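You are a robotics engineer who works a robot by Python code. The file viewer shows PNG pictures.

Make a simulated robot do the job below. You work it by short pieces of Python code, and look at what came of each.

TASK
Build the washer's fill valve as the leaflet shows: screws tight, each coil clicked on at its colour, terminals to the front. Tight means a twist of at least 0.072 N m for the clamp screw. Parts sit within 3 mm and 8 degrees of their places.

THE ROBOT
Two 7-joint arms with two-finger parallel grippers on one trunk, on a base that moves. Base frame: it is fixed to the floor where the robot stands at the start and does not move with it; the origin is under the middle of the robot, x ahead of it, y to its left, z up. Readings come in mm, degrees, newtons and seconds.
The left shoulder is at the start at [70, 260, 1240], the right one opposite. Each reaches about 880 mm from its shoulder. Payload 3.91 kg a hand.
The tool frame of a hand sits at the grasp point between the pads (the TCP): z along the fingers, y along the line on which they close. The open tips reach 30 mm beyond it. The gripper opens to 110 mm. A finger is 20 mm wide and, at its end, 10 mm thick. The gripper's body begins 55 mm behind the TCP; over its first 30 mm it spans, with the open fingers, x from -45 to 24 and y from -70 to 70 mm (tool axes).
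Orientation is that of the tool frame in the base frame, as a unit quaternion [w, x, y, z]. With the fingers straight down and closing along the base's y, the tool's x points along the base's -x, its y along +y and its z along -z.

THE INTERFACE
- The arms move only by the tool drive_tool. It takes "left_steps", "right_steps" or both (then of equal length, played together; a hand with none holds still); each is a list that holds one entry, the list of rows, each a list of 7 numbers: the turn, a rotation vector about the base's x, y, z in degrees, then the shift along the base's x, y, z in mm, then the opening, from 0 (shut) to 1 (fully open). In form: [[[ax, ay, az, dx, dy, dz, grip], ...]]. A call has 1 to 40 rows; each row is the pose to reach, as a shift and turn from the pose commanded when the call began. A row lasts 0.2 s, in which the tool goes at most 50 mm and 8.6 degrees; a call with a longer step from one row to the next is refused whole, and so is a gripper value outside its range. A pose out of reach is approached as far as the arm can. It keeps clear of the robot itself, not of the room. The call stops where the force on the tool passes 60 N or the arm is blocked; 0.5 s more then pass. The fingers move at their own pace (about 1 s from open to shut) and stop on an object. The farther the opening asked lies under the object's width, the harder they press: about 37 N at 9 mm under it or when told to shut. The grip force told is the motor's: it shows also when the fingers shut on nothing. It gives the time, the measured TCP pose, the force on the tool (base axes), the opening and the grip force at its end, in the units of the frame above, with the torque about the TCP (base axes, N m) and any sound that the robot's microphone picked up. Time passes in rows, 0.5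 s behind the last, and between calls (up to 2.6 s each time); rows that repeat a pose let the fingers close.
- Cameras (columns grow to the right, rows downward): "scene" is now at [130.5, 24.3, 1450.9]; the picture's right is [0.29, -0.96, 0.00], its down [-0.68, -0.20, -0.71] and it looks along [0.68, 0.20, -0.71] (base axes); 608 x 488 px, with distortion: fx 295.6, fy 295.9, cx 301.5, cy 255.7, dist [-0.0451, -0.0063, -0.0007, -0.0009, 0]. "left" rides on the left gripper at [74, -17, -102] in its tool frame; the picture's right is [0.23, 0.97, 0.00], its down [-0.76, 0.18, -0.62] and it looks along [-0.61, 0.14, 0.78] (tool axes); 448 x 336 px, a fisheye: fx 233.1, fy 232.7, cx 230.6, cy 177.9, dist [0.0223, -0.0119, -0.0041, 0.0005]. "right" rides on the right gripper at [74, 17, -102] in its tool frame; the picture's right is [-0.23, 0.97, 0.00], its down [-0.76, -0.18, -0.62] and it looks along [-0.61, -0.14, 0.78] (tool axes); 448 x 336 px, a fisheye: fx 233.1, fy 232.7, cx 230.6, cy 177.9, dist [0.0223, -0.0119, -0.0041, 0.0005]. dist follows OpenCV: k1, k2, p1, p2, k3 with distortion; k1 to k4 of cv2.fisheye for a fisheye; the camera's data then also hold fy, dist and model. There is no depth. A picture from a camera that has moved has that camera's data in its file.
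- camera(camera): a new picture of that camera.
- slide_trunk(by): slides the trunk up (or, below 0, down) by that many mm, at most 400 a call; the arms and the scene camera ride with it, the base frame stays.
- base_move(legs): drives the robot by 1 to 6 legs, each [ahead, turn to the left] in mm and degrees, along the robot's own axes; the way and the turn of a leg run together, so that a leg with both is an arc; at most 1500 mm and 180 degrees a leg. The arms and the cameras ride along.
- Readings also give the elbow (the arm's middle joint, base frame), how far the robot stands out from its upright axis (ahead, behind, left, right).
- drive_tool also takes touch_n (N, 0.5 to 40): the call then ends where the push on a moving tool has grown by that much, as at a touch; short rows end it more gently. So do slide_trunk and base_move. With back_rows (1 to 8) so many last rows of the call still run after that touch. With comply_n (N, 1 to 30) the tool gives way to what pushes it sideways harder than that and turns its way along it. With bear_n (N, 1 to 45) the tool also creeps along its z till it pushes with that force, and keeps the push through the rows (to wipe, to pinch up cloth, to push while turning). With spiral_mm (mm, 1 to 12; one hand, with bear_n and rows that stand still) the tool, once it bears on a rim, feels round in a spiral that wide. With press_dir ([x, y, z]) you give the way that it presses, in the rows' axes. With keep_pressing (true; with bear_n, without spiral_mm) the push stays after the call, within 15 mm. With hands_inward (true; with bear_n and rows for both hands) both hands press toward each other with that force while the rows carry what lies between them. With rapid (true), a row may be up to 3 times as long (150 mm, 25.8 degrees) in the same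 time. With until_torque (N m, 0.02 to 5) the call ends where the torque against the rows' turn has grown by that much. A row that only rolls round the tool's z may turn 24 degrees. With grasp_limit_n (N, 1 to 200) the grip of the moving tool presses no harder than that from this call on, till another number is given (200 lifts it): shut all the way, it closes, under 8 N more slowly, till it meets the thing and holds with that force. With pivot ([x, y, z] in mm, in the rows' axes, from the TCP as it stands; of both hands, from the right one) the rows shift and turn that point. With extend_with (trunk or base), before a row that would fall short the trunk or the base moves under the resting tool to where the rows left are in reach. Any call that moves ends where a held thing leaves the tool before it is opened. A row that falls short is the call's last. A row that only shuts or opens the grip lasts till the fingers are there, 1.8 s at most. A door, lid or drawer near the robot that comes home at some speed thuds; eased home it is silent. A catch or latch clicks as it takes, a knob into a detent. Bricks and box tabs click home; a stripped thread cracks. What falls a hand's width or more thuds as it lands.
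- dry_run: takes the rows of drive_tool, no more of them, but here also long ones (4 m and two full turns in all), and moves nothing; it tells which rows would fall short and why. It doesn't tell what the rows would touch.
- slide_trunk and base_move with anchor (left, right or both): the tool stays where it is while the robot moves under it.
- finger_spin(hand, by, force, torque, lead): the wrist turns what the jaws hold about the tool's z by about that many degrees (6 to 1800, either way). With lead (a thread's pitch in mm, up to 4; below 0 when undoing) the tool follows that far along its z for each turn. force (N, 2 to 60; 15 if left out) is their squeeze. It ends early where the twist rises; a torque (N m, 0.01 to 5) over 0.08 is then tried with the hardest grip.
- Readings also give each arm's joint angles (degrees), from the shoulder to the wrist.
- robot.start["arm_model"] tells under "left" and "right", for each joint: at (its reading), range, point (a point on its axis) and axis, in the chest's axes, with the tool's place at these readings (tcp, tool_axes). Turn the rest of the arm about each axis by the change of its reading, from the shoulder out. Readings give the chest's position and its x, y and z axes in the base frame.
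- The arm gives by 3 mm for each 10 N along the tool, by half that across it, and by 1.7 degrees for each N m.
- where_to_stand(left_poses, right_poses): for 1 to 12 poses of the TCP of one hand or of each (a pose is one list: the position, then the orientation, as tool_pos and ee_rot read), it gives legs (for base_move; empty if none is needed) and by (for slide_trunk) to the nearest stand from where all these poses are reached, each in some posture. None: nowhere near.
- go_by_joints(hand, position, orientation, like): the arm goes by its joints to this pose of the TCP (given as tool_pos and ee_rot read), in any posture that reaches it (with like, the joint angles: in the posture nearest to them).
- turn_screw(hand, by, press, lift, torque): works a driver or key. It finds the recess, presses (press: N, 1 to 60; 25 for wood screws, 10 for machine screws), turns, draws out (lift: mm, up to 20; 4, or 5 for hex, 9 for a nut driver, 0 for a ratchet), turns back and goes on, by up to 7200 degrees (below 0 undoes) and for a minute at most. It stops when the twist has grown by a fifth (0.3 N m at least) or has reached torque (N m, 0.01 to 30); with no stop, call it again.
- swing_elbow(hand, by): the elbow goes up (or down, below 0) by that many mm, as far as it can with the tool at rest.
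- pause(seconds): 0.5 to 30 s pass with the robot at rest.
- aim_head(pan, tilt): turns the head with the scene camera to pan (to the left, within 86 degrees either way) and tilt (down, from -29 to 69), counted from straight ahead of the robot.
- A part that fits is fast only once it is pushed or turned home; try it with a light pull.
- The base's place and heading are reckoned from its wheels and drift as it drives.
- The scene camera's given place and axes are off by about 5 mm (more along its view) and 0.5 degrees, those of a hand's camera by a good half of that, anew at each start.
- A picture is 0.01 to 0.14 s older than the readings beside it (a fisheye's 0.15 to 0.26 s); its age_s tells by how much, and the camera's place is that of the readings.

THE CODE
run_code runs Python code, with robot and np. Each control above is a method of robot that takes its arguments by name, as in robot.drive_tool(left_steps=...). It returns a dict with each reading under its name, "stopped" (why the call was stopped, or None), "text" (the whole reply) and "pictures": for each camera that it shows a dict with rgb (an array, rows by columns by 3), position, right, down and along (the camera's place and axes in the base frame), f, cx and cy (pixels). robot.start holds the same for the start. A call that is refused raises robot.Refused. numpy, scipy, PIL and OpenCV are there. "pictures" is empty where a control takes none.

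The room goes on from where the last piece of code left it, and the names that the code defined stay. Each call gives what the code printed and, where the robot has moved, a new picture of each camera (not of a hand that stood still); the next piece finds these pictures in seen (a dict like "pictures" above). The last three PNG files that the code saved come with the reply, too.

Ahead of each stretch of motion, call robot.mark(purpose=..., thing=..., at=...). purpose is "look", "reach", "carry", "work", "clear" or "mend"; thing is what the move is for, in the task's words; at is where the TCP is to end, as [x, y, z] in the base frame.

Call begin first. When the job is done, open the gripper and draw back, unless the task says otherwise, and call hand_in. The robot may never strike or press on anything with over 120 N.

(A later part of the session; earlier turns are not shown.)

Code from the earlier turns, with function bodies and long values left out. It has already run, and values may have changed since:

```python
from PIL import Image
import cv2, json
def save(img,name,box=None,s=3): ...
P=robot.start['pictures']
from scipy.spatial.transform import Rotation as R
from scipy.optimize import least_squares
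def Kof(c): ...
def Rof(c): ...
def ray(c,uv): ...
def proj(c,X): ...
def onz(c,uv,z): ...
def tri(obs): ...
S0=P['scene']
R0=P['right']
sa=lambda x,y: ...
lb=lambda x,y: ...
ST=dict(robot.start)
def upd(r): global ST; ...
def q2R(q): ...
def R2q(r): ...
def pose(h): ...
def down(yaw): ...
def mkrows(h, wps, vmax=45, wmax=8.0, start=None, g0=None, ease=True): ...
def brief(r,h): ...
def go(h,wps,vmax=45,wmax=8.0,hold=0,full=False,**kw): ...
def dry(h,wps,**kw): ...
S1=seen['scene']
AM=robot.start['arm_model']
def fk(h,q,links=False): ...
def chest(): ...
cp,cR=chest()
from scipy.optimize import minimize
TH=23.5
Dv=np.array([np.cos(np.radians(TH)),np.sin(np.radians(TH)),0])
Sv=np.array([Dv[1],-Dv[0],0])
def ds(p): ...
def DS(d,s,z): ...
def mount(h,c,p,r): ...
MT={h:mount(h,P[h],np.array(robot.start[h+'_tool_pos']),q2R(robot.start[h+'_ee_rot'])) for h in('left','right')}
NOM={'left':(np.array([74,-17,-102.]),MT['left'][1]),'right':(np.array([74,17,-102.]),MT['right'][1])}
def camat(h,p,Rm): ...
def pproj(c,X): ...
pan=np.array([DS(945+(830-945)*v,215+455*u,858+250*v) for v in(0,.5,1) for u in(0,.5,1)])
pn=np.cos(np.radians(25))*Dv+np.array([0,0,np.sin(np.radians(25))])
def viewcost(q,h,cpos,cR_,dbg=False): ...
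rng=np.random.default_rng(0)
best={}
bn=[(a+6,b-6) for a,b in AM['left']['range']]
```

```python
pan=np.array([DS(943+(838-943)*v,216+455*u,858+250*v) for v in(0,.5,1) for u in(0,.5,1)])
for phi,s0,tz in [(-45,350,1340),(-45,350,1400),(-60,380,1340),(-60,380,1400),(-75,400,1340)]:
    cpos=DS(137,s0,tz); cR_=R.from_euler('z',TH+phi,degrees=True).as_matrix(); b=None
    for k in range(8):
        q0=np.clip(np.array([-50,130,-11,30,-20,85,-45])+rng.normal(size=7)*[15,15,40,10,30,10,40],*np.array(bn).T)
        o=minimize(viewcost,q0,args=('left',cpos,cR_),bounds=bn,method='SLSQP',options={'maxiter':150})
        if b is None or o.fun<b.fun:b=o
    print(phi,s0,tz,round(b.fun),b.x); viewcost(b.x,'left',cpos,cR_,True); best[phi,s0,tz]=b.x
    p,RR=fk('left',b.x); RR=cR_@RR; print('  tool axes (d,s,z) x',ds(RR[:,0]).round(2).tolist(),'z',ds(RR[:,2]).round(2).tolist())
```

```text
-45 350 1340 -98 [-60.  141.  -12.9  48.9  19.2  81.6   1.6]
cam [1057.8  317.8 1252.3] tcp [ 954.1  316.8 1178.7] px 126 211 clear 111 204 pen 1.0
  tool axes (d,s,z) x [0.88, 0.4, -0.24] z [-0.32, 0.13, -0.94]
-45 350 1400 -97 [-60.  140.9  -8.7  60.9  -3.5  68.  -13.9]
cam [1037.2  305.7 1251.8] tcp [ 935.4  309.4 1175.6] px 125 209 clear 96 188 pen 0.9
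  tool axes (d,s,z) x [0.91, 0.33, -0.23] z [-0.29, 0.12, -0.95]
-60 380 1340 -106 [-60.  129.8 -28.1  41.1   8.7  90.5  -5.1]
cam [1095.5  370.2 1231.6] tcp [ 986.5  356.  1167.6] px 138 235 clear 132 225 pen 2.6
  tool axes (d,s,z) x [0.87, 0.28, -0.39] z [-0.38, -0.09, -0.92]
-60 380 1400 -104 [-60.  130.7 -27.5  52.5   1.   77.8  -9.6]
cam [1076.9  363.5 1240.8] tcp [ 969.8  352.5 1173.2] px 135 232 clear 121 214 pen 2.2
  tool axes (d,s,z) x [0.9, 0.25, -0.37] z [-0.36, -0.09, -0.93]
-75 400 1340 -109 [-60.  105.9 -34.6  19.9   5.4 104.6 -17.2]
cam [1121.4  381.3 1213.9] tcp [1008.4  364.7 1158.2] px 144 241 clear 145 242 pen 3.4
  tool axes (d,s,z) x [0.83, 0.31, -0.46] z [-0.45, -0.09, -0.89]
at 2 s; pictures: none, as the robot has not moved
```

```python
def arc(x,y,h,L,t):
    h=np.radians(h);t=np.radians(t)
    if abs(t)<1e-6: return x+L*np.cos(h),y+L*np.sin(h),np.degrees(h)
    r=L/t; return x+r*(np.sin(h+t)-np.sin(h)),y-r*(np.cos(h+t)-np.cos(h)),np.degrees(h+t)
def sim(legs,st=None):
    s=tuple(st or ST['robot x, y, heading']); out=[]
    for L,t in legs:
        for k in range(1,6):
            a=arc(*s,L*k/5,t*k/5); out.append((*ds(np.array([a[0],a[1],0]))[:2],a[2]-TH))
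        s=arc(*s,L,t)
    return np.array(out)
f=lambda v:sim([[v[0],v[2]],[v[1],-36.6-v[2]]])[-1][:2]-[135,380]
o=least_squares(lambda v:np.r_[f(v),(v[0]-150)*.01],[150,250,-60]); legs=[[o.x[0],o.x[2]],[o.x[1],-36.6-o.x[2]]]
print(legs,sim(legs))
robot.mark(purpose='look',thing='leaflet',at=list(DS(986,356,1168)))
r=upd(robot.slide_trunk(by=100)); brief(r,'left')
r=upd(robot.base_move(legs=[[float(a),float(b)] for a,b in legs])); print(r['text'])
```

```text
[[np.float64(150.0), np.float64(-70.31863436601844)], [np.float64(271.8476991235577), np.float64(33.71863436601844)]] [[ 26.5  14.1 -37.5]
 [ 47.8  35.1 -51.5]
 [ 63.4  60.6 -65.6]
 [ 72.4  89.2 -79.7]
 [ 74.1 119.1 -93.7]
 [ 73.8 173.4 -87. ]
 [ 79.8 227.4 -80.2]
 [ 92.2 280.3 -73.5]
 [110.6 331.4 -66.7]
 [135.  380.  -60. ]]
left t=4.0 pos [ 461.2  390.8 1221.4] rot [0.  0.1 0. ] F [-0.5, -0.6, 0.0] T [-0.01, -0.01, 0.04] open 109.9 gf 0.0 stop: None
time: 9.8
left_tool_pos: [878.5, -277.7, 1222.7]
left_ee_rot: [-0.001, 0.322, 0.947, 0.0]
left_force: [-0.1, 0.2, 0.1]
left_ft_torque: [0.02, 0.0, 0.0]
left_opening: 109.9
left_grip_force: 0.0
left_joint angles: [-31.8, 140.6, 25.1, 115.0, -54.7, 29.4, 150.0]
left_elbow: [776.1, -72.0, 1579.3]
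right_tool_pos: [447.0, -719.8, 1263.7]
right_ee_rot: [0.002, 0.326, 0.945, -0.001]
right_force: [-0.3, 1.3, -0.6]
right_ft_torque: [0.03, -0.02, 0.01]
right_opening: 110.0
right_grip_force: 0.1
right_joint angles: [133.2, 35.4, -105.2, 132.6, -73.7, 32.5, -172.3]
right_elbow: [245.6, -858.2, 1558.7]
trunk travel left (down, up): [-850.0, 90.0]
robot x, y, heading: [275.1, -308.4, -37.6]
stands out: [512.0, 284.0, 572.0, 528.0]
chest position: [275.9, -306.6, 1341.5]
chest axes: [[0.7926, -0.6097, 0.0006], [0.6097, 0.7926, 0.0004], [-0.0007, 0.0001, 1.0]]
head pan, tilt: [16.6, 45.0]
at 10 s; pictures: scene, right, left
```

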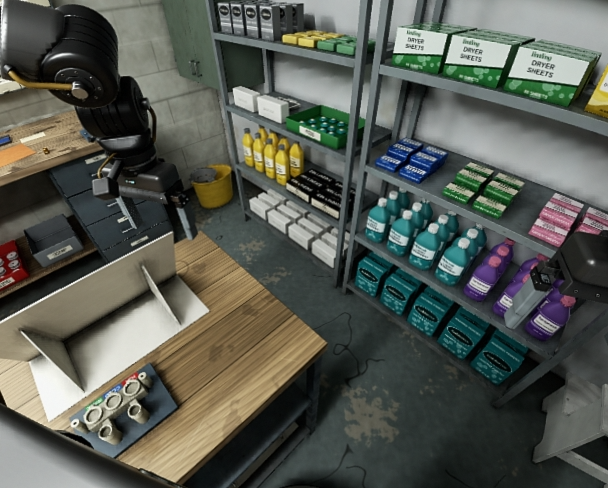

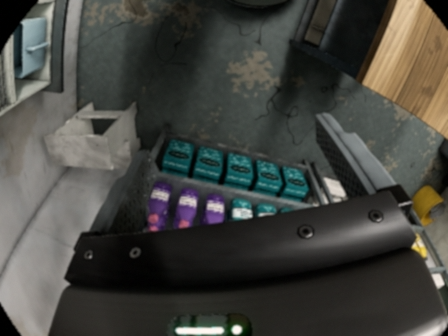

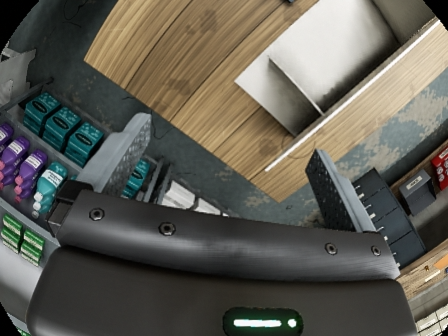

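```python
S2=seen['scene'];L2=seen['left']
cp,cR=chest()
p,RR=fk('left',best[-60,380,1340]); p=cR@p+cp; rv=R.from_matrix(cR@RR)
print(ds(p),ds(onz(L2,(234,82),858)),ds(onz(S2,(210,311),858)))
p0,r0=pose('left')
mid=R.from_rotvec((rv*r0.inv()).as_rotvec()*.7)*r0
print(np.degrees((rv*r0.inv()).as_rotvec()))
wps=[(DS(900,420,1215),mid,1),(p,rv,1)]
def check(h,wps,vmax=45,wmax=8.0):
    rows=mkrows(h,wps,vmax,wmax); r=robot.dry_run(**{h+'_steps':[rows]}); print(len(rows),r['text']); return r
r=check('left',wps); print(r.keys())
```

```text
[ 980.7  383.1 1169.6] [733.3 637.1 858. ] [732.1 641.5 858. ]
[ -29.3    6.5 -135.1]
20 every row is in reach
dict_keys(['stopped', 'text', 'every row is in reach', 'pictures'])
at 10 s; pictures: scene
```

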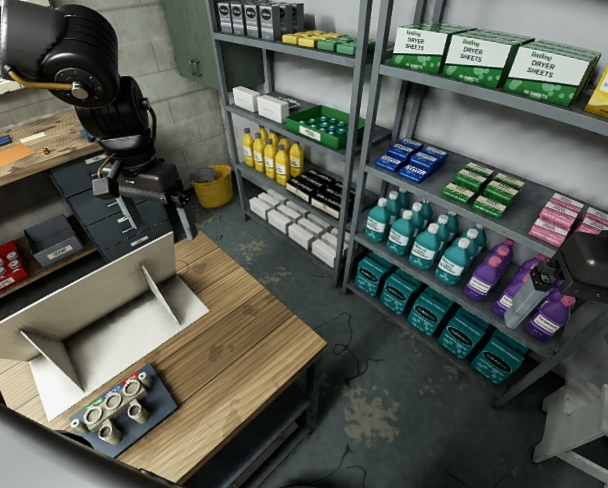

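```python
X,e=tri([(S2,(174,232)),(L2,(266,170))]); print(ds(X),e)
def mv(h,wps,vmax=45,wmax=8.0,**kw):
    rows=mkrows(h,wps,vmax,wmax); r=robot.dry_run(**{h+'_steps':[rows]})
    if 'every row is in reach' not in r['text']:
        print('NOT MOVED:',r['text']); return None
    return go(h,wps,vmax,wmax,**kw)
if X[2]<1135:
    robot.mark(purpose='look',thing='leaflet',at=list(p))
    r=mv('left',wps,full=True)
    c=robot.camera(camera='left')['pictures']['left']; save(c['rgb'],'a.png',None,3)
```

```text
[ 778.2  639.7 1118.3] [array([-0.8,  1. ]), array([-1.3,  2.2])]
left t=14.1 pos [1052.6   39.3 1169. ] rot [ -35.4   -4.  -171.5] F [-0.3, -0.1, -0.5] T [-0.01, -0.02, 0.0] open 109.9 gf 0.0 stop: None
time: 14.1
left_tool_pos: [1052.6, 39.3, 1169.0]
left_ee_rot: [0.023, 0.978, 0.042, -0.202]
left_force: [-0.3, -0.1, -0.5]
left_ft_torque: [-0.01, -0.02, 0.0]
left_opening: 109.9
left_grip_force: 0.0
left_joint angles: [-62.6, 131.5, -24.7, 39.4, -14.8, 91.9, -25.9]
left_elbow: [848.2, -47.3, 1427.6]
right_tool_pos: [448.5, -717.3, 1263.8]
right_ee_rot: [0.003, 0.326, 0.945, 0.0]
right_force: [-0.2, -0.3, 0.3]
right_ft_torque: [-0.01, 0.01, 0.01]
right_opening: 110.0
right_grip_force: 0.0
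right_joint angles: [133.2, 35.5, -105.1, 132.7, -73.7, 32.5, -172.4]
right_elbow: [246.6, -860.4, 1557.8]
left joints allow a turn about the tool's z of: [200.0, -210.0]
trunk travel left (down, up): [-850.0, 90.0]
robot x, y, heading: [275.1, -308.4, -37.6]
stands out: [514.0, 284.0, 865.0, 527.0]
chest position: [275.2, -306.0, 1341.1]
chest axes: [[0.7926, -0.6097, -0.0003], [0.6097, 0.7926, -0.0003], [0.0004, 0.0001, 1.0]]
head pan, tilt: [16.6, 45.0]
at 14 s; pictures: scene, left, a.png
```

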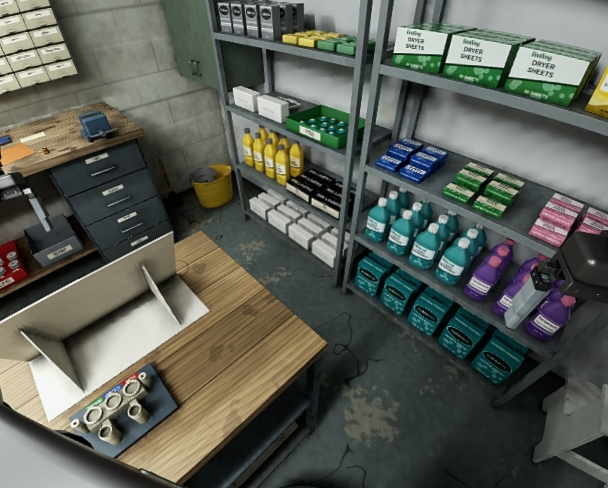

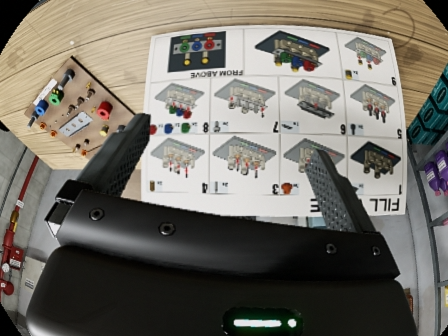

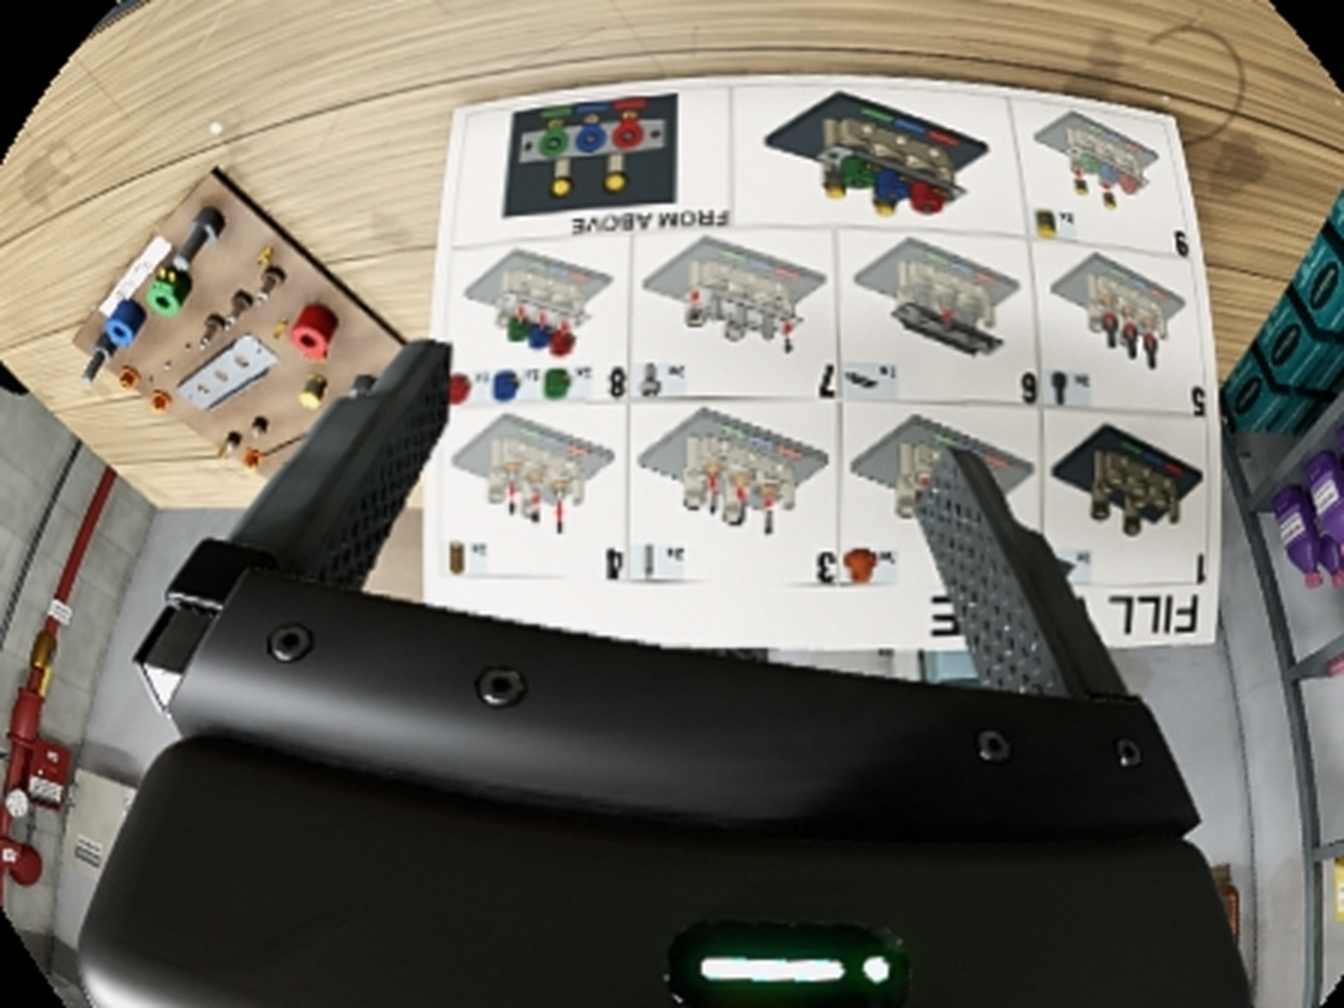

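```python
L3=c
def avg(cam,n=6):
    cs=[robot.camera(camera=cam)['pictures'][cam] for _ in range(n)]
    c=dict(cs[-1]); c['rgb']=np.mean([x['rgb'].astype(float) for x in cs],0).round().astype(np.uint8); return c
L3=avg('left')
A=onz(L3,(1176/3-.5,115/3-.5),860);B=onz(L3,(455/3-.5,108/3-.5),860); Cc=onz(L3,(1215/3-.5,641/3-.5),1115)
print(ds(A),ds(B),ds(Cc))
def rect(c,O,U,V,w,h,s=3):
    u,v=np.meshgrid(np.arange(int(w*s))/s,np.arange(int(h*s))/s)
    X=O+u[...,None]*U+v[...,None]*V
    uv=proj(c,X.reshape(-1,3)).reshape(*u.shape,2).astype(np.float32)
    return cv2.remap(c['rgb'],uv[...,0],uv[...,1],cv2.INTER_LANCZOS4)
U=(B-A)/np.linalg.norm(B-A); V=A-Cc; V-=U*(V@U); H=np.linalg.norm(V); V/=H
print(H,np.linalg.norm(B-A),ds(V))
PO=A-V*H
im=rect(L3,PO-5*U-5*V,U,V,np.linalg.norm(B-A)+10,H+10,3.5); Image.fromarray(im).save('a.png')
```

```text
[923.  641.2 860. ] [925.3 216.3 860. ] [ 749.6  653.6 1115. ]
308.2883281980496 424.92467317698384 [ 0.6  0.  -0.8]
at 14 s; pictures: a.png
```

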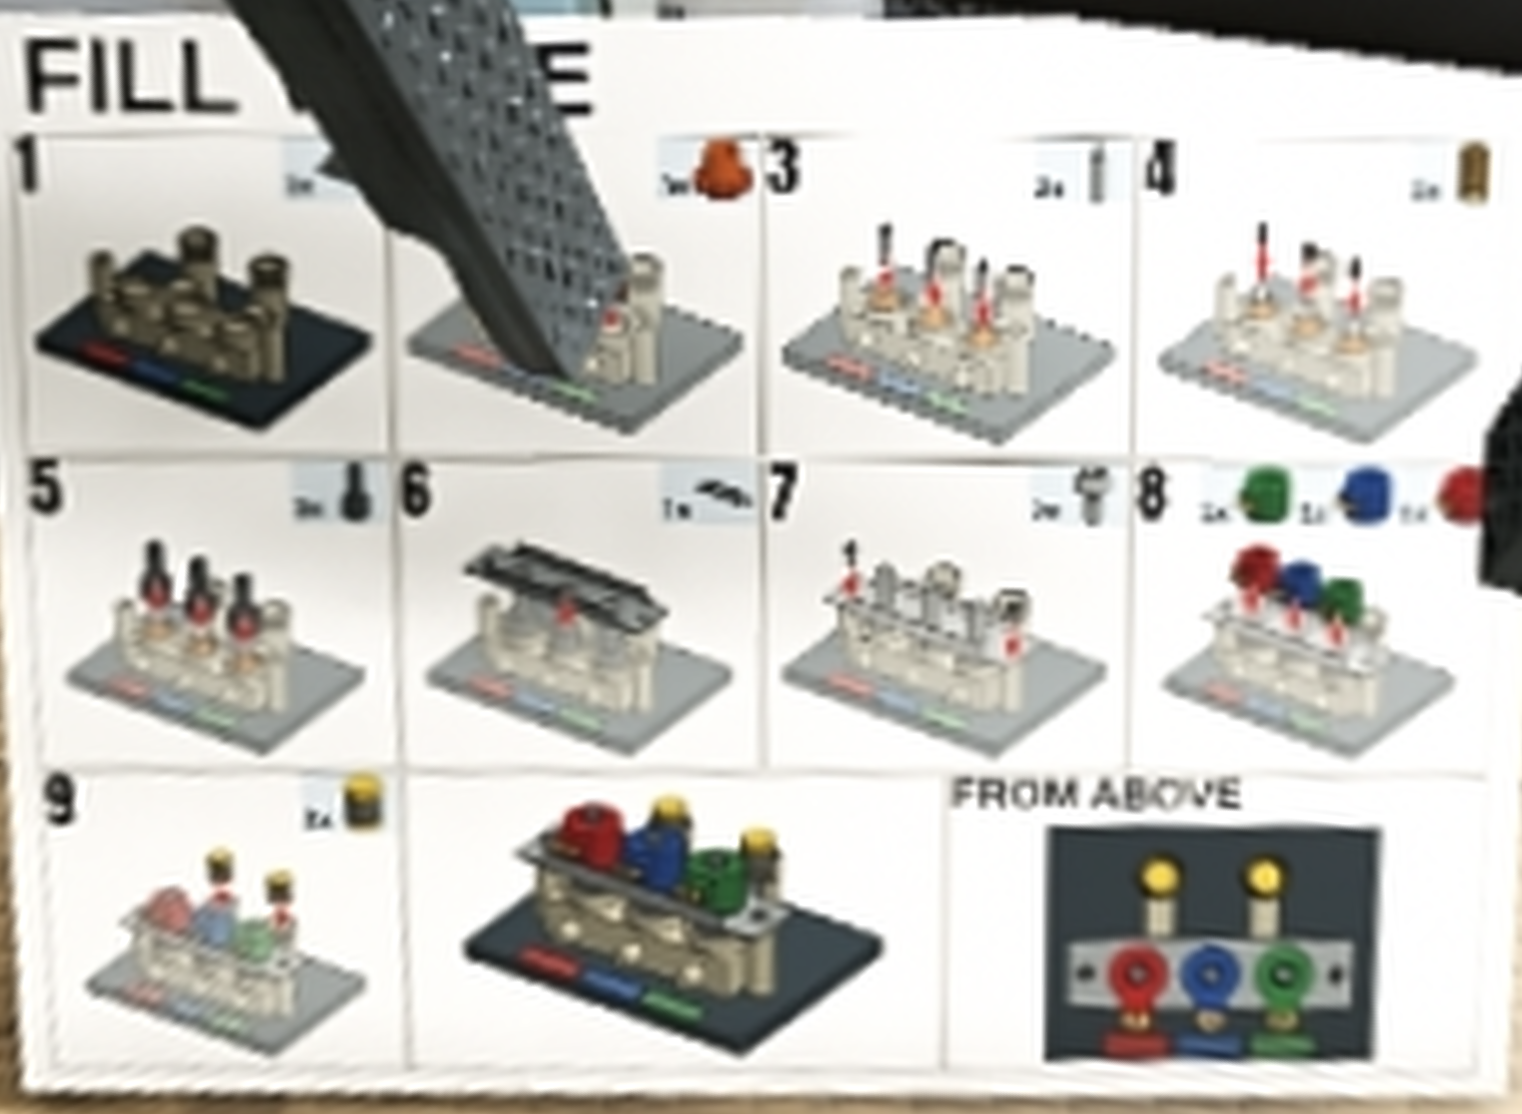

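```python
def frame(z,x):
    z=np.array(z,float);z/=np.linalg.norm(z);x=np.array(x,float);x-=z*(x@z);x/=np.linalg.norm(x)
    return R.from_matrix(np.array([x,np.cross(z,x),z]).T)
p0,r0=pose('left')
def try_view(tilt,campos):
    r1=R.from_rotvec(Sv*np.radians(-tilt))*r0
    p1=campos-r1.apply(NOM['left'][0]); c=camat('left',p1,r1.as_matrix())
    pts=np.array([PO+U*u+V*v for v in(40,130,220) for u in(0,110,215,320,425)])
    print(ds(p1),ds(r1.apply([0,0,1])).round(2).tolist(),'clear',min((p1+r1.apply([0,y,30])-DS(924,0,860))@DS(.848,0,.529) for y in(-65,65)))
    print(pproj(c,pts).round().reshape(3,-1)); return p1,r1
p1,r1=try_view(20,DS(985,415,1180))
check('left',[(p1,r1,1)]);
```

```text
[ 860.9  398.9 1157.4] [-0.68, -0.1, -0.73] clear 63.93530906403596
[[440. 124. 367. 115. 270. 111. 168. 115.  92. 124.]
 [446.  51. 370.  30. 267.  21. 161.  31.  82.  52.]
 [440. -18. 362. -45. 261. -56. 158. -43.  80. -14.]]
4 every row is in reach
at 14 s; pictures: scene
```

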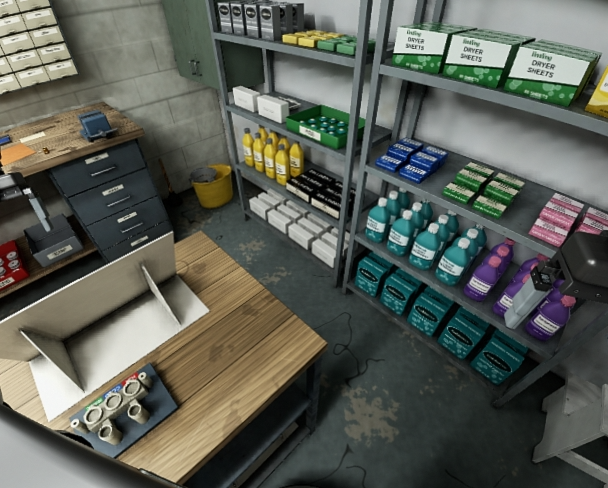

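```python
p1,r1=try_view(14,DS(985,410,1185))
robot.mark(purpose='look',thing='leaflet',at=list(p1))
r=go('left',[(p1,r1,1)],vmax=30)
L4=avg('left')
im=rect(L4,PO-5*U+20*V,U,V,445,190,3.6); Image.fromarray(im).save('a.png')
im=rect(L4,PO+100*U+25*V,U,V,330,110,5); Image.fromarray(im).save('b.png')
```

```text
[ 864.   393.9 1149.5] [-0.6, -0.1, -0.8] clear 61.613047302632225
[[441. 140. 370. 134. 275. 131. 174. 133.  97. 139.]
 [444.  68. 372.  51. 273.  42. 169.  50.  90.  67.]
 [437.   1. 363. -23. 267. -34. 169. -23.  92.   1.]]
left t=15.5 pos [ 949.2  -15.1 1149.7] rot [ -54.6  -11.8 -167. ] F [-1.0, -0.7, 0.6] T [-0.02, 0.0, -0.02] open 109.9 gf 0.1 stop: None
at 16 s; pictures: scene, left, a.png, b.png
```

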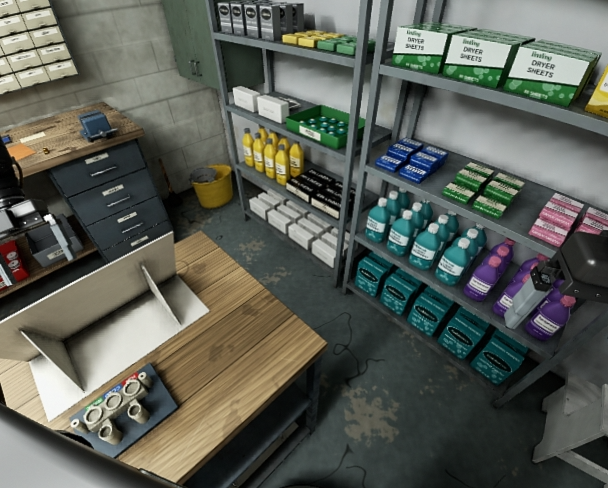

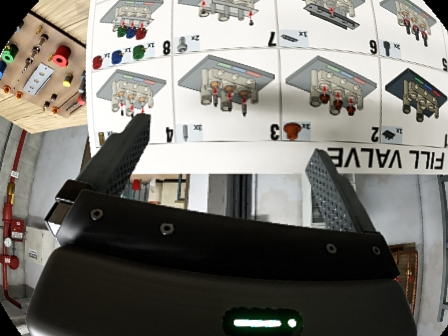

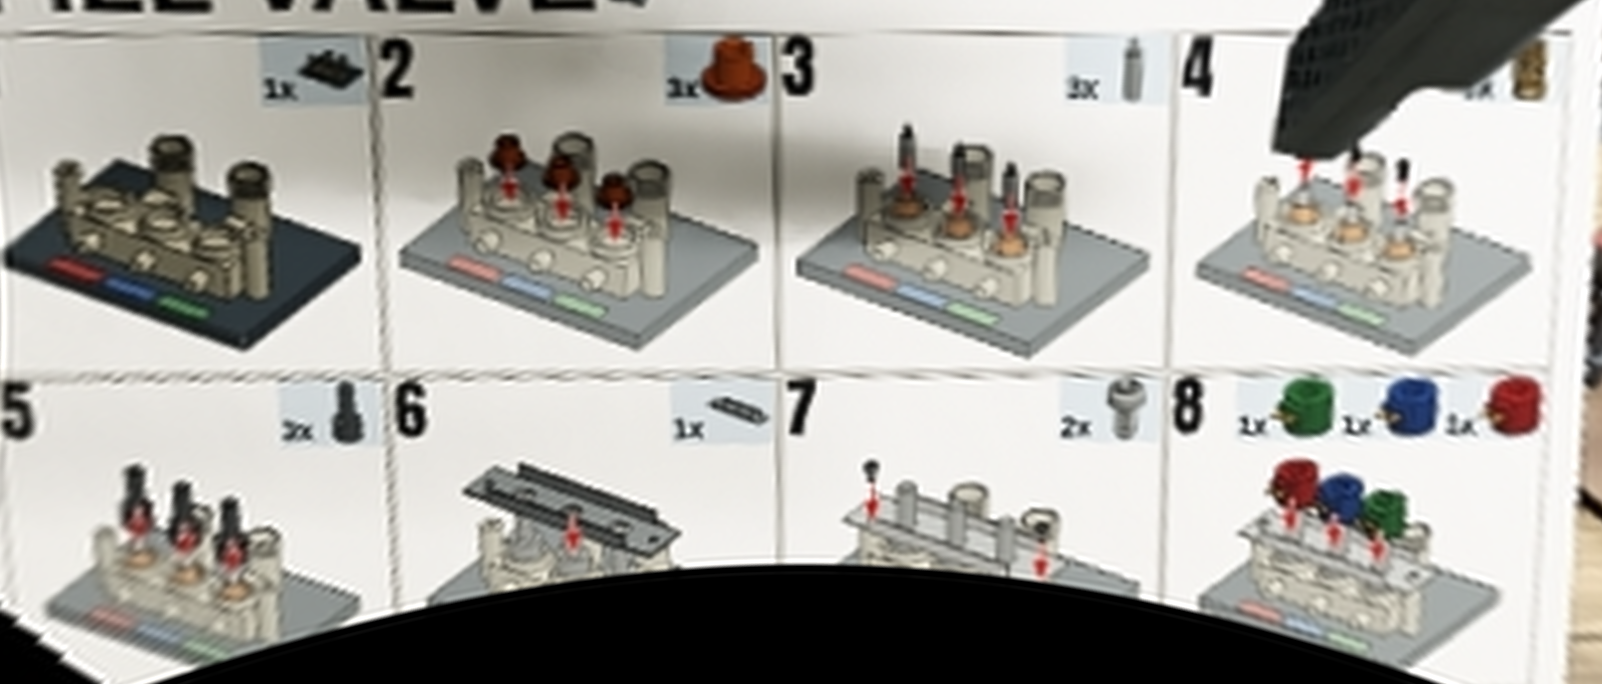

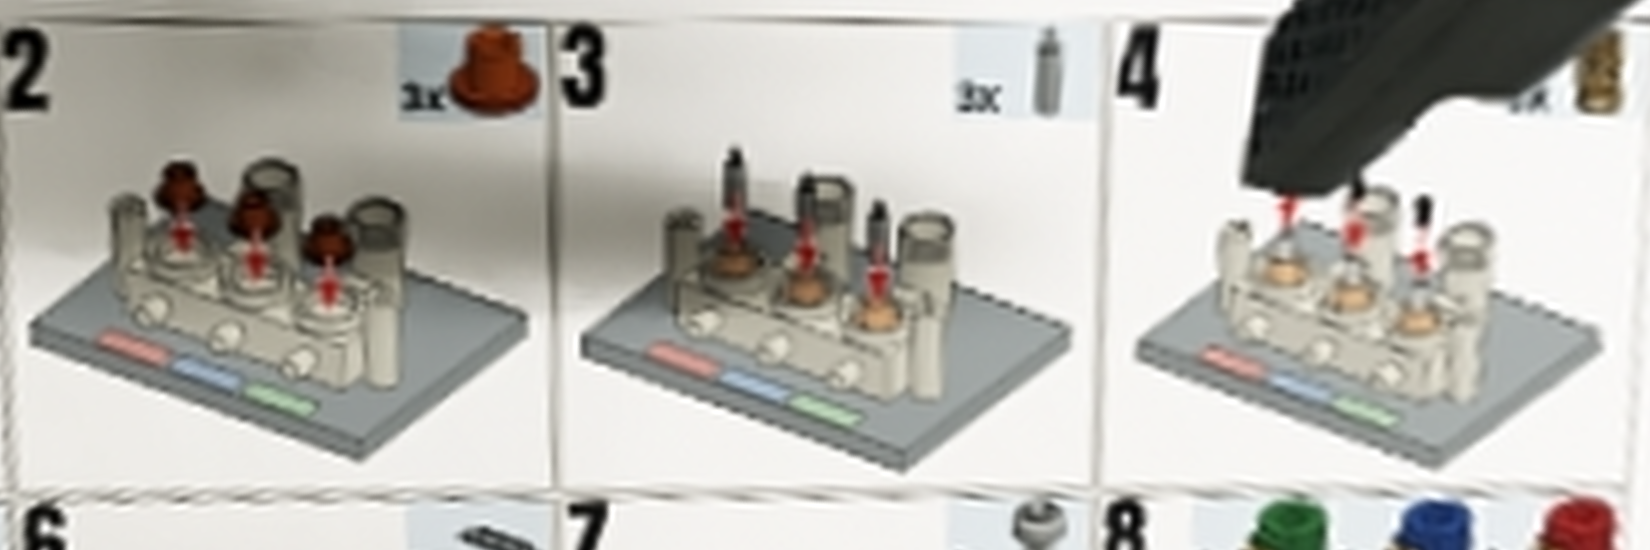

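```python
pts={'orA':(310,703,884),'orB':(200,441,884),'orC':(216,507,884),'tube1':(217,313,917),'tube2':(713,150,917),'tube3':(830,415,917),'pin1':(582,316,895),'pin2':(679,283,895),'pin3':(775,248,895),'spr1':(241,672,880),'spr2':(731,352,880),'spr3':(793,245,880),'scr1':(322,630,885),'scr2':(463,577,885),'red':(815,325,893),'green':(563,252,893),'blue':(393,292,893),'yel1':(717,455,890),'yel2':(960,513,890),'plate':(483,469,870),'drv_tip':(416,738,875),'drv_end':(880,540,880)}
ROUGH={k:ds(onz(S0,sa(x,y),z)) for k,(x,y,z) in pts.items()}
for k,v in ROUGH.items(): print(k,v)
sb=lambda x,y:(345+x/12-.5,235+y/12-.5)
for n,uv,z in [('ch1',(465,215),905),('ch2',(652,195),905),('ch3',(833,177),905),('post1',(338,177),920),('post2',(980,120),920),('in1',(627,350),930),('in2',(905,320),930)]: print(n,ds(onz(S1,sb(*uv),z)))
for h,c,r_ in [('left',L2,None)]: pass
p0,r0=pose('left'); print(mount('left',L4,p0,r0))
def ik(h,p,Rm,q0,w=0.0):
    lo,hi=np.array(AM[h]['range']).T
    def f(q):
        a,b=fk(h,q); return np.r_[a-p,cv2.Rodrigues(b@Rm.T)[0].ravel()*300,w*((q-(lo+hi)/2)/(hi-lo)*2)**3]
    o=least_squares(f,np.clip(q0,lo+.1,hi-.1),bounds=(lo,hi),max_nfev=60); return o.x,np.linalg.norm(o.fun[:6])
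def margin(h,q):
    lo,hi=np.array(AM[h]['range']).T; return np.minimum(q-lo,hi-q).min()
def sols(h,cpos,cR_,p,r,n=25):
    out=[];lo,hi=np.array(AM[h]['range']).T
    for k in range(n):
        q,e=ik(h,cR_.T@(p-cpos),cR_.T@r.as_matrix(),rng.uniform(lo,hi),w=1.)
        if e<1 and not any(np.abs(q-o).max()<25 for o in out): out.append(q)
    return sorted(out,key=lambda q:-margin(h,q))
cpos=DS(137,240,1240); cR_=R.from_euler('z',TH-20,degrees=True).as_matrix()
for n,p in [('valve',DS(660,370,950)),('orA',DS(584,-184,905)),('tube2',DS(890,-40,930))]:
    for q in sols('left',cpos,cR_,p,down(TH)): print(n,q,round(margin('left',q)),'elbow',ds(cR_@fk('left',q,True)[2][3]+cpos))
```

```text
orA [ 585.6 -181.5  884. ]
orB [ 744.4 -253.6  884. ]
orC [ 700.7 -238.6  884. ]
tube1 [ 795.4 -245.2  917. ]
tube2 [897.1 -12.4 917. ]
tube3 [692.3  35.1 917. ]
pin1 [798.8 -79.2 895. ]
pin2 [818.3 -32.5 895. ]
pin3 [840.2  15.5 895. ]
spr1 [ 608.2 -213.6  880. ]
spr2 [781.1  -9.3 880. ]
spr3 [860.8  24.5 880. ]
scr1 [ 622.6 -181.4  885. ]
scr2 [ 645.3 -125.5  885. ]
red [781.   32.1 893. ]
green [852.5 -90.9 893. ]
blue [ 831.  -173.1  893. ]
yel1 [700.9 -16.5 890. ]
yel2 [652.6  87.5 890. ]
plate [ 724.9 -125.8  870. ]
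drv_tip [ 570.3 -140.1  875. ]
drv_end [650.1  52.1 880. ]
ch1 [656.  311.5 905. ]
ch2 [657.2 355.1 905. ]
ch3 [657.8 397.8 905. ]
post1 [656.3 279.9 920. ]
post2 [656.8 427.6 920. ]
in1 [590.  319.2 930. ]
in2 [591.1 379.4 930. ]
(array([  73.6,  -17.7, -104.5]), array([[ 0.2, -0.8, -0.6],
       [ 1. ,  0.2,  0.1],
       [-0. , -0.6,  0.8]]))
valve [ 106.1    1.7 -124.3   89.1  -56.4   16.6 -162.6] 9 elbow [ 633.4  159.1 1328.5]
orA [  0.3 101.1 -31.  122.5 -58.1  -6.1 137.6] 22 elbow [ 444.2 -323.3 1297.2]
orA [105.6  21.2 120.1 122.7  52.   -5.5 151.9] 20 elbow [ 661.3  -18.1 1317.5]
orA [136.4  45.5 144.7 123.5  -1.3  -3.  145. ] 2 elbow [ 568.8 -180.  1405.7]
orA [-49.4  82.1  39.5 121.3 -84.   -9.7 135.2] 0 elbow [ 411.9 -338.3 1200.6]
tube2 [  92.6   39.4 -114.4   44.6  -75.1   17.5  117.1] 9 elbow [ 658.1  -79.2 1241.6]
tube2 [  46.4   19.3   17.    65.5    0.9 -114.9   -6.3] 0 elbow [ 597.6  -11.3 1017.5]
at 16 s; pictures: none, as the robot has not moved
```

```python
def ik6(h,p,z,q0):
    lo,hi=np.array(AM[h]['range']).T
    def f(q):
        a,b=fk(h,np.r_[q,0]); return np.r_[a-p,(b[:,2]-z)*300]
    o=least_squares(f,np.clip(q0,lo[:6]+.1,hi[:6]-.1),bounds=(lo[:6],hi[:6]),max_nfev=40); return o.x,np.linalg.norm(o.fun)
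def manifold(h,cpos,cR_,p,n=50):
    out=[];lo,hi=np.array(AM[h]['range']).T
    for k in range(n):
        q,e=ik6(h,cR_.T@(p-cpos),np.array([0,0,-1.]),rng.uniform(lo[:6],hi[:6]))
        if e<.5 and not any(np.abs(q-o).max()<22 for o in out): out.append(q)
    res=[]
    for q in out:
        q=np.r_[q,0]; a,b,pt=fk(h,q,True); x=-(cR_@b[:,0]); yaw=np.degrees(np.arctan2(x[1],x[0]))-TH
        res.append((q[:6],round(margin(h,q)),round((yaw+180)%360-180),ds(cR_@pt[3]+cpos)))
    return sorted(res,key=lambda t:t[3][1])
for tz in (1240,):
  cpos=DS(137,240,tz)
  for n,p in [('valve',DS(657,355,950)),('orA',DS(584,-184,905)),('tube2',DS(890,-12,930))]:
    for m in manifold('left',cpos,cR_,p): print(tz,n,*m)
```

```text
1240 valve [ 91.9   8.9 -98.3  87.5 -82.1   2.2] 2 171 [ 656.9  122.6 1248.1]
1240 valve [ 110.     1.4 -131.    93.6  -48.6   17.6] 16 159 [ 627.8  156.8 1350.8]
1240 orA [ 124.3   97.  -135.7  121.4  -82.1   -9.4] 2 -135 [ 413.5 -338.5 1208. ]
1240 orA [-55.   82.9  43.7 121.4 -82.3  -9.4] 2 -135 [ 413.3 -338.5 1207.1]
1240 orA [ 101.6   95.2 -116.6  121.6  -77.7   -8.7] 6 -136 [ 417.6 -338.2 1225.2]
1240 orA [ 62.7  94.7 -81.6 121.8 -72.7  -8. ] 11 -136 [ 423.1 -336.5 1244.3]
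1240 orA [ 15.9  97.6 -41.4 122.2 -64.5  -6.9] 20 -137 [ 434.2 -330.5 1274.8]
1240 orA [-11.4 106.1 -26.1 122.8 -49.6  -5.3] 21 -139 [ 459.7 -310.1 1324.7]
1240 orA [139.6  48.7 146.8 123.5  -7.1  -3. ] 0 -144 [ 555.3 -198.8 1404. ]
1240 orA [-40.4 131.4 -33.3 123.5  -7.   -3. ] 16 -144 [ 555.7 -198.3 1404.1]
1240 orA [-56.8 146.7 -45.1 123.4  22.4  -3.4] 0 -148 [ 619.3 -101.7 1388.4]
1240 orA [110.4  24.  124.3 122.9  44.2  -4.8] 21 -151 [ 653.1  -37.5 1340.8]
1240 orA [ 90.1  14.9 106.3 121.7  75.9  -8.4] 8 -154 [ 671.1   23.9 1232.1]
1240 tube2 [  98.7   36.1 -132.1   53.   -63.2   27.2] 15 -131 [ 661.   -63.4 1268. ]
1240 tube2 [ 86.8  37.1 -94.7  38.3 -83.9   3.6] 0 -112 [ 661.8  -62.  1219.9]
1240 tube2 [103.2  12.3 142.2  60.4  43.7  36.1] 5 152 [ 665.2   50.4 1300.1]
1240 tube2 [ 89.5   8.7 103.8  41.8  80.4   9.8] 4 121 [ 668.4   64.3 1229.5]
at 16 s; pictures: none, as the robot has not moved
```

```python
print('edge now',ds(onz(S2,(327,343),858)),ds(onz(S2,(182,484),858)),'valve',ds(onz(S2,(94,415),905)),ds(onz(S2,(113,401),905)),ds(onz(S2,(131,388),905)))
print('robot',ds(np.array(ST['robot x, y, heading'])))
p0,r0=pose('left')
rt=down(TH-131)
mid=R.from_rotvec((rt*r0.inv()).as_rotvec()*.4)*r0
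wps=[(DS(820,395,1215),mid,1),(DS(690,400,1200),rt,1)]
robot.mark(purpose='clear',thing='leaflet',at=list(DS(690,400,1200)))
r=mv('left',wps,full=True)
```

```text
edge now [436.5 803.5 858. ] [427. 382. 858.] valve [642.7 313.8 905. ] [643.7 355.1 905. ] [644.1 395.7 905. ]
robot [129.3 392.5 -37.6]
left t=18.2 pos [ 791.7  -91.  1199.2] rot [  -0.4   -0.1 -107.3] F [-0.6, -0.7, -0.4] T [-0.03, -0.01, -0.04] open 109.9 gf 0.1 stop: None
time: 18.2
left_tool_pos: [791.7, -91.0, 1199.2]
left_ee_rot: [0.001, 0.806, 0.593, -0.003]
left_force: [-0.6, -0.7, -0.4]
left_ft_torque: [-0.03, -0.01, -0.04]
left_opening: 109.9
left_grip_force: 0.1
left_joint angles: [4.0, 134.0, -18.7, 138.4, -47.9, 20.0, 67.1]
left_elbow: [670.4, 69.9, 1600.6]
right_tool_pos: [448.0, -717.6, 1263.6]
right_ee_rot: [0.003, 0.326, 0.945, 0.0]
right_force: [-0.2, 0.1, -0.3]
right_ft_torque: [0.02, 0.0, -0.02]
right_opening: 110.0
right_grip_force: 0.1
right_joint angles: [133.1, 35.5, -105.2, 132.7, -73.7, 32.4, -172.3]
right_elbow: [247.9, -857.2, 1555.3]
left joints allow a turn about the tool's z of: [240.0, -100.0]
trunk travel left (down, up): [-850.0, 90.0]
robot x, y, heading: [275.1, -308.4, -37.6]
stands out: [434.0, 284.0, 621.0, 528.0]
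chest position: [274.7, -306.3, 1341.6]
chest axes: [[0.7926, -0.6097, -0.0001], [0.6097, 0.7926, 0.0002], [0.0, -0.0002, 1.0]]
head pan, tilt: [16.6, 45.0]
at 18 s; pictures: scene, left
```

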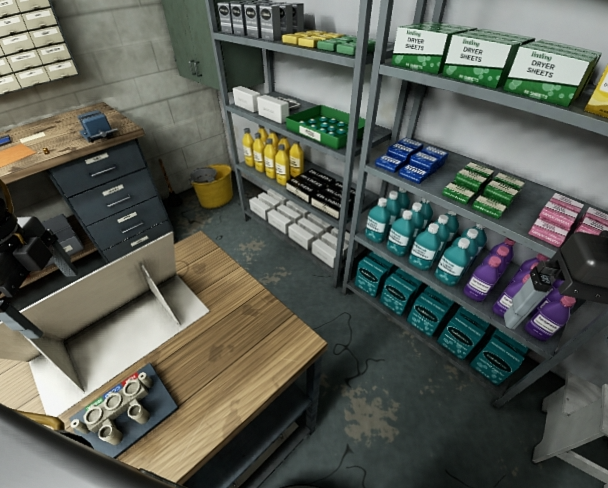

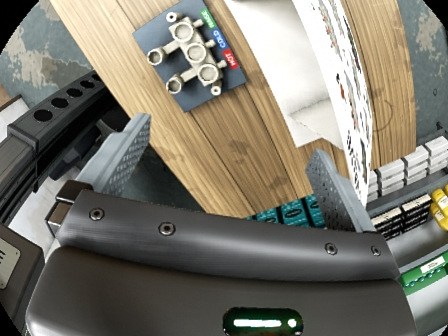

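```python
L5=seen['left']
legs=[[-20,-28.],[-132,0.],[0,69.]]
print(sim(legs)[4::5])
robot.mark(purpose='reach',thing='diaphragm on the tray',at=list(DS(560,-130,1200)))
r=upd(robot.base_move(legs=legs)); print(r['text'])
print(ds(np.array(ST['left_tool_pos'])),ds(np.array(ST['right_tool_pos'])))
```

```text
[[124.2 373.4 -89.1]
 [122.1 241.4 -89.1]
 [122.1 241.4 -20.1]]
time: 24.1
left_tool_pos: [449.1, 335.2, 1199.4]
left_ee_rot: [0.001, 0.541, 0.841, -0.002]
left_force: [0.1, 0.7, 0.9]
left_ft_torque: [-0.03, 0.01, 0.03]
left_opening: 109.9
left_grip_force: 0.1
left_joint angles: [3.7, 134.1, -18.4, 138.4, -48.0, 20.0, 67.2]
left_elbow: [247.9, 374.3, 1598.0]
right_tool_pos: [613.9, -359.6, 1263.9]
right_ee_rot: [0.001, -0.036, 0.999, 0.001]
right_force: [-0.8, 0.5, 0.5]
right_ft_torque: [0.0, -0.03, 0.01]
right_opening: 110.0
right_grip_force: 0.0
right_joint angles: [132.5, 35.7, -104.2, 132.7, -74.4, 32.5, -172.3]
right_elbow: [557.1, -602.2, 1553.7]
trunk travel left (down, up): [-851.0, 89.0]
robot x, y, heading: [207.4, -167.0, 4.5]
stands out: [434.0, 284.0, 620.0, 529.0]
chest position: [209.4, -169.5, 1340.3]
chest axes: [[0.9969, 0.0784, -0.0003], [-0.0784, 0.9969, 0.0004], [0.0003, -0.0003, 1.0]]
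head pan, tilt: [16.6, 45.0]
[ 545.5 -128.3 1199.4] [ 419.6  574.6 1263.9]
at 24 s; pictures: scene, right, left
```

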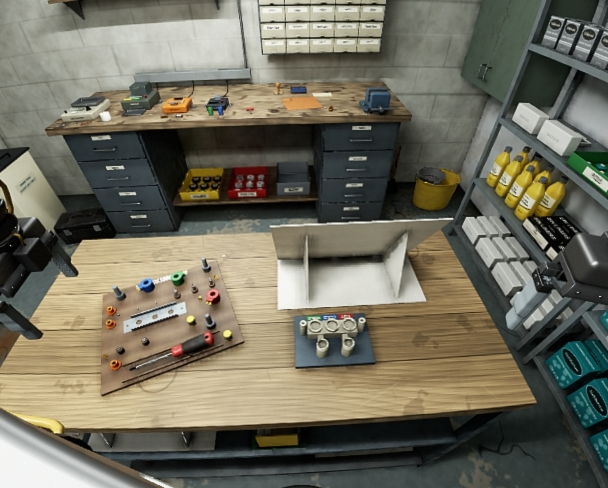

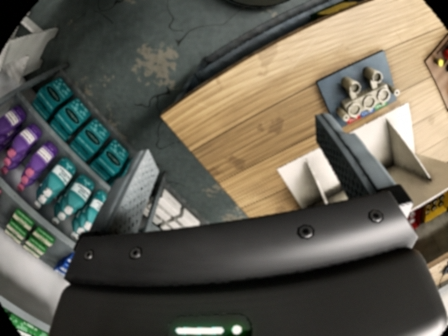

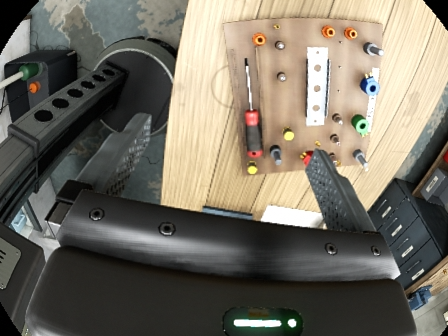

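```python
VIEWS={}
def snap(name,cam='left',n=5):
    rs=[robot.camera(camera=cam) for _ in range(n)]
    cs=[r['pictures'][cam] for r in rs]
    c=dict(cs[-1]); c['rgbf']=np.mean([x['rgb'].astype(np.float32) for x in cs],0); c['rgb']=c['rgbf'].round().astype(np.uint8)
    c['spread']=np.ptp([x['position'] for x in cs],axis=0); c['cam']=cam
    if cam!='scene':
        c['tcp']=np.array(rs[-1].get(cam+'_tool_pos',ST[cam+'_tool_pos'])); c['quat']=rs[-1].get(cam+'_ee_rot',ST[cam+'_ee_rot']); c['open']=rs[-1].get(cam+'_opening',ST[cam+'_opening'])
    VIEWS[name]=c; return c
r=robot.camera(camera='left'); print(r['text']); print(r.keys())
S3=snap('S3','scene'); c=snap('t0')
print(c['spread'],c['position'],seen['left']['position'])
np.set_printoptions(precision=2)
print(mount('left',c,c['tcp'],q2R(c['quat'])))
print(mount('left',L5,np.array([791.7,-91.0,1199.2]),q2R([0.001, 0.806, 0.593, -0.003]))[0])
save(S3['rgb'],'a.png',(90,245,260,405),7)
save(c['rgb'],'b.png',(210,5,400,185),7)
```

```text
taken
dict_keys(['stopped', 'text', 'taken', 'pictures'])
[0. 0. 0.] [ 402.8  396.6 1303. ] [ 402.8  396.6 1303. ]
(array([  74.67,  -16.91, -103.85]), array([[ 0.23, -0.76, -0.61],
       [ 0.97,  0.18,  0.14],
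       [ 0.  , -0.62,  0.78]]))
[  72.15  -16.08 -103.4 ]
at 24 s; pictures: a.png, b.png
```

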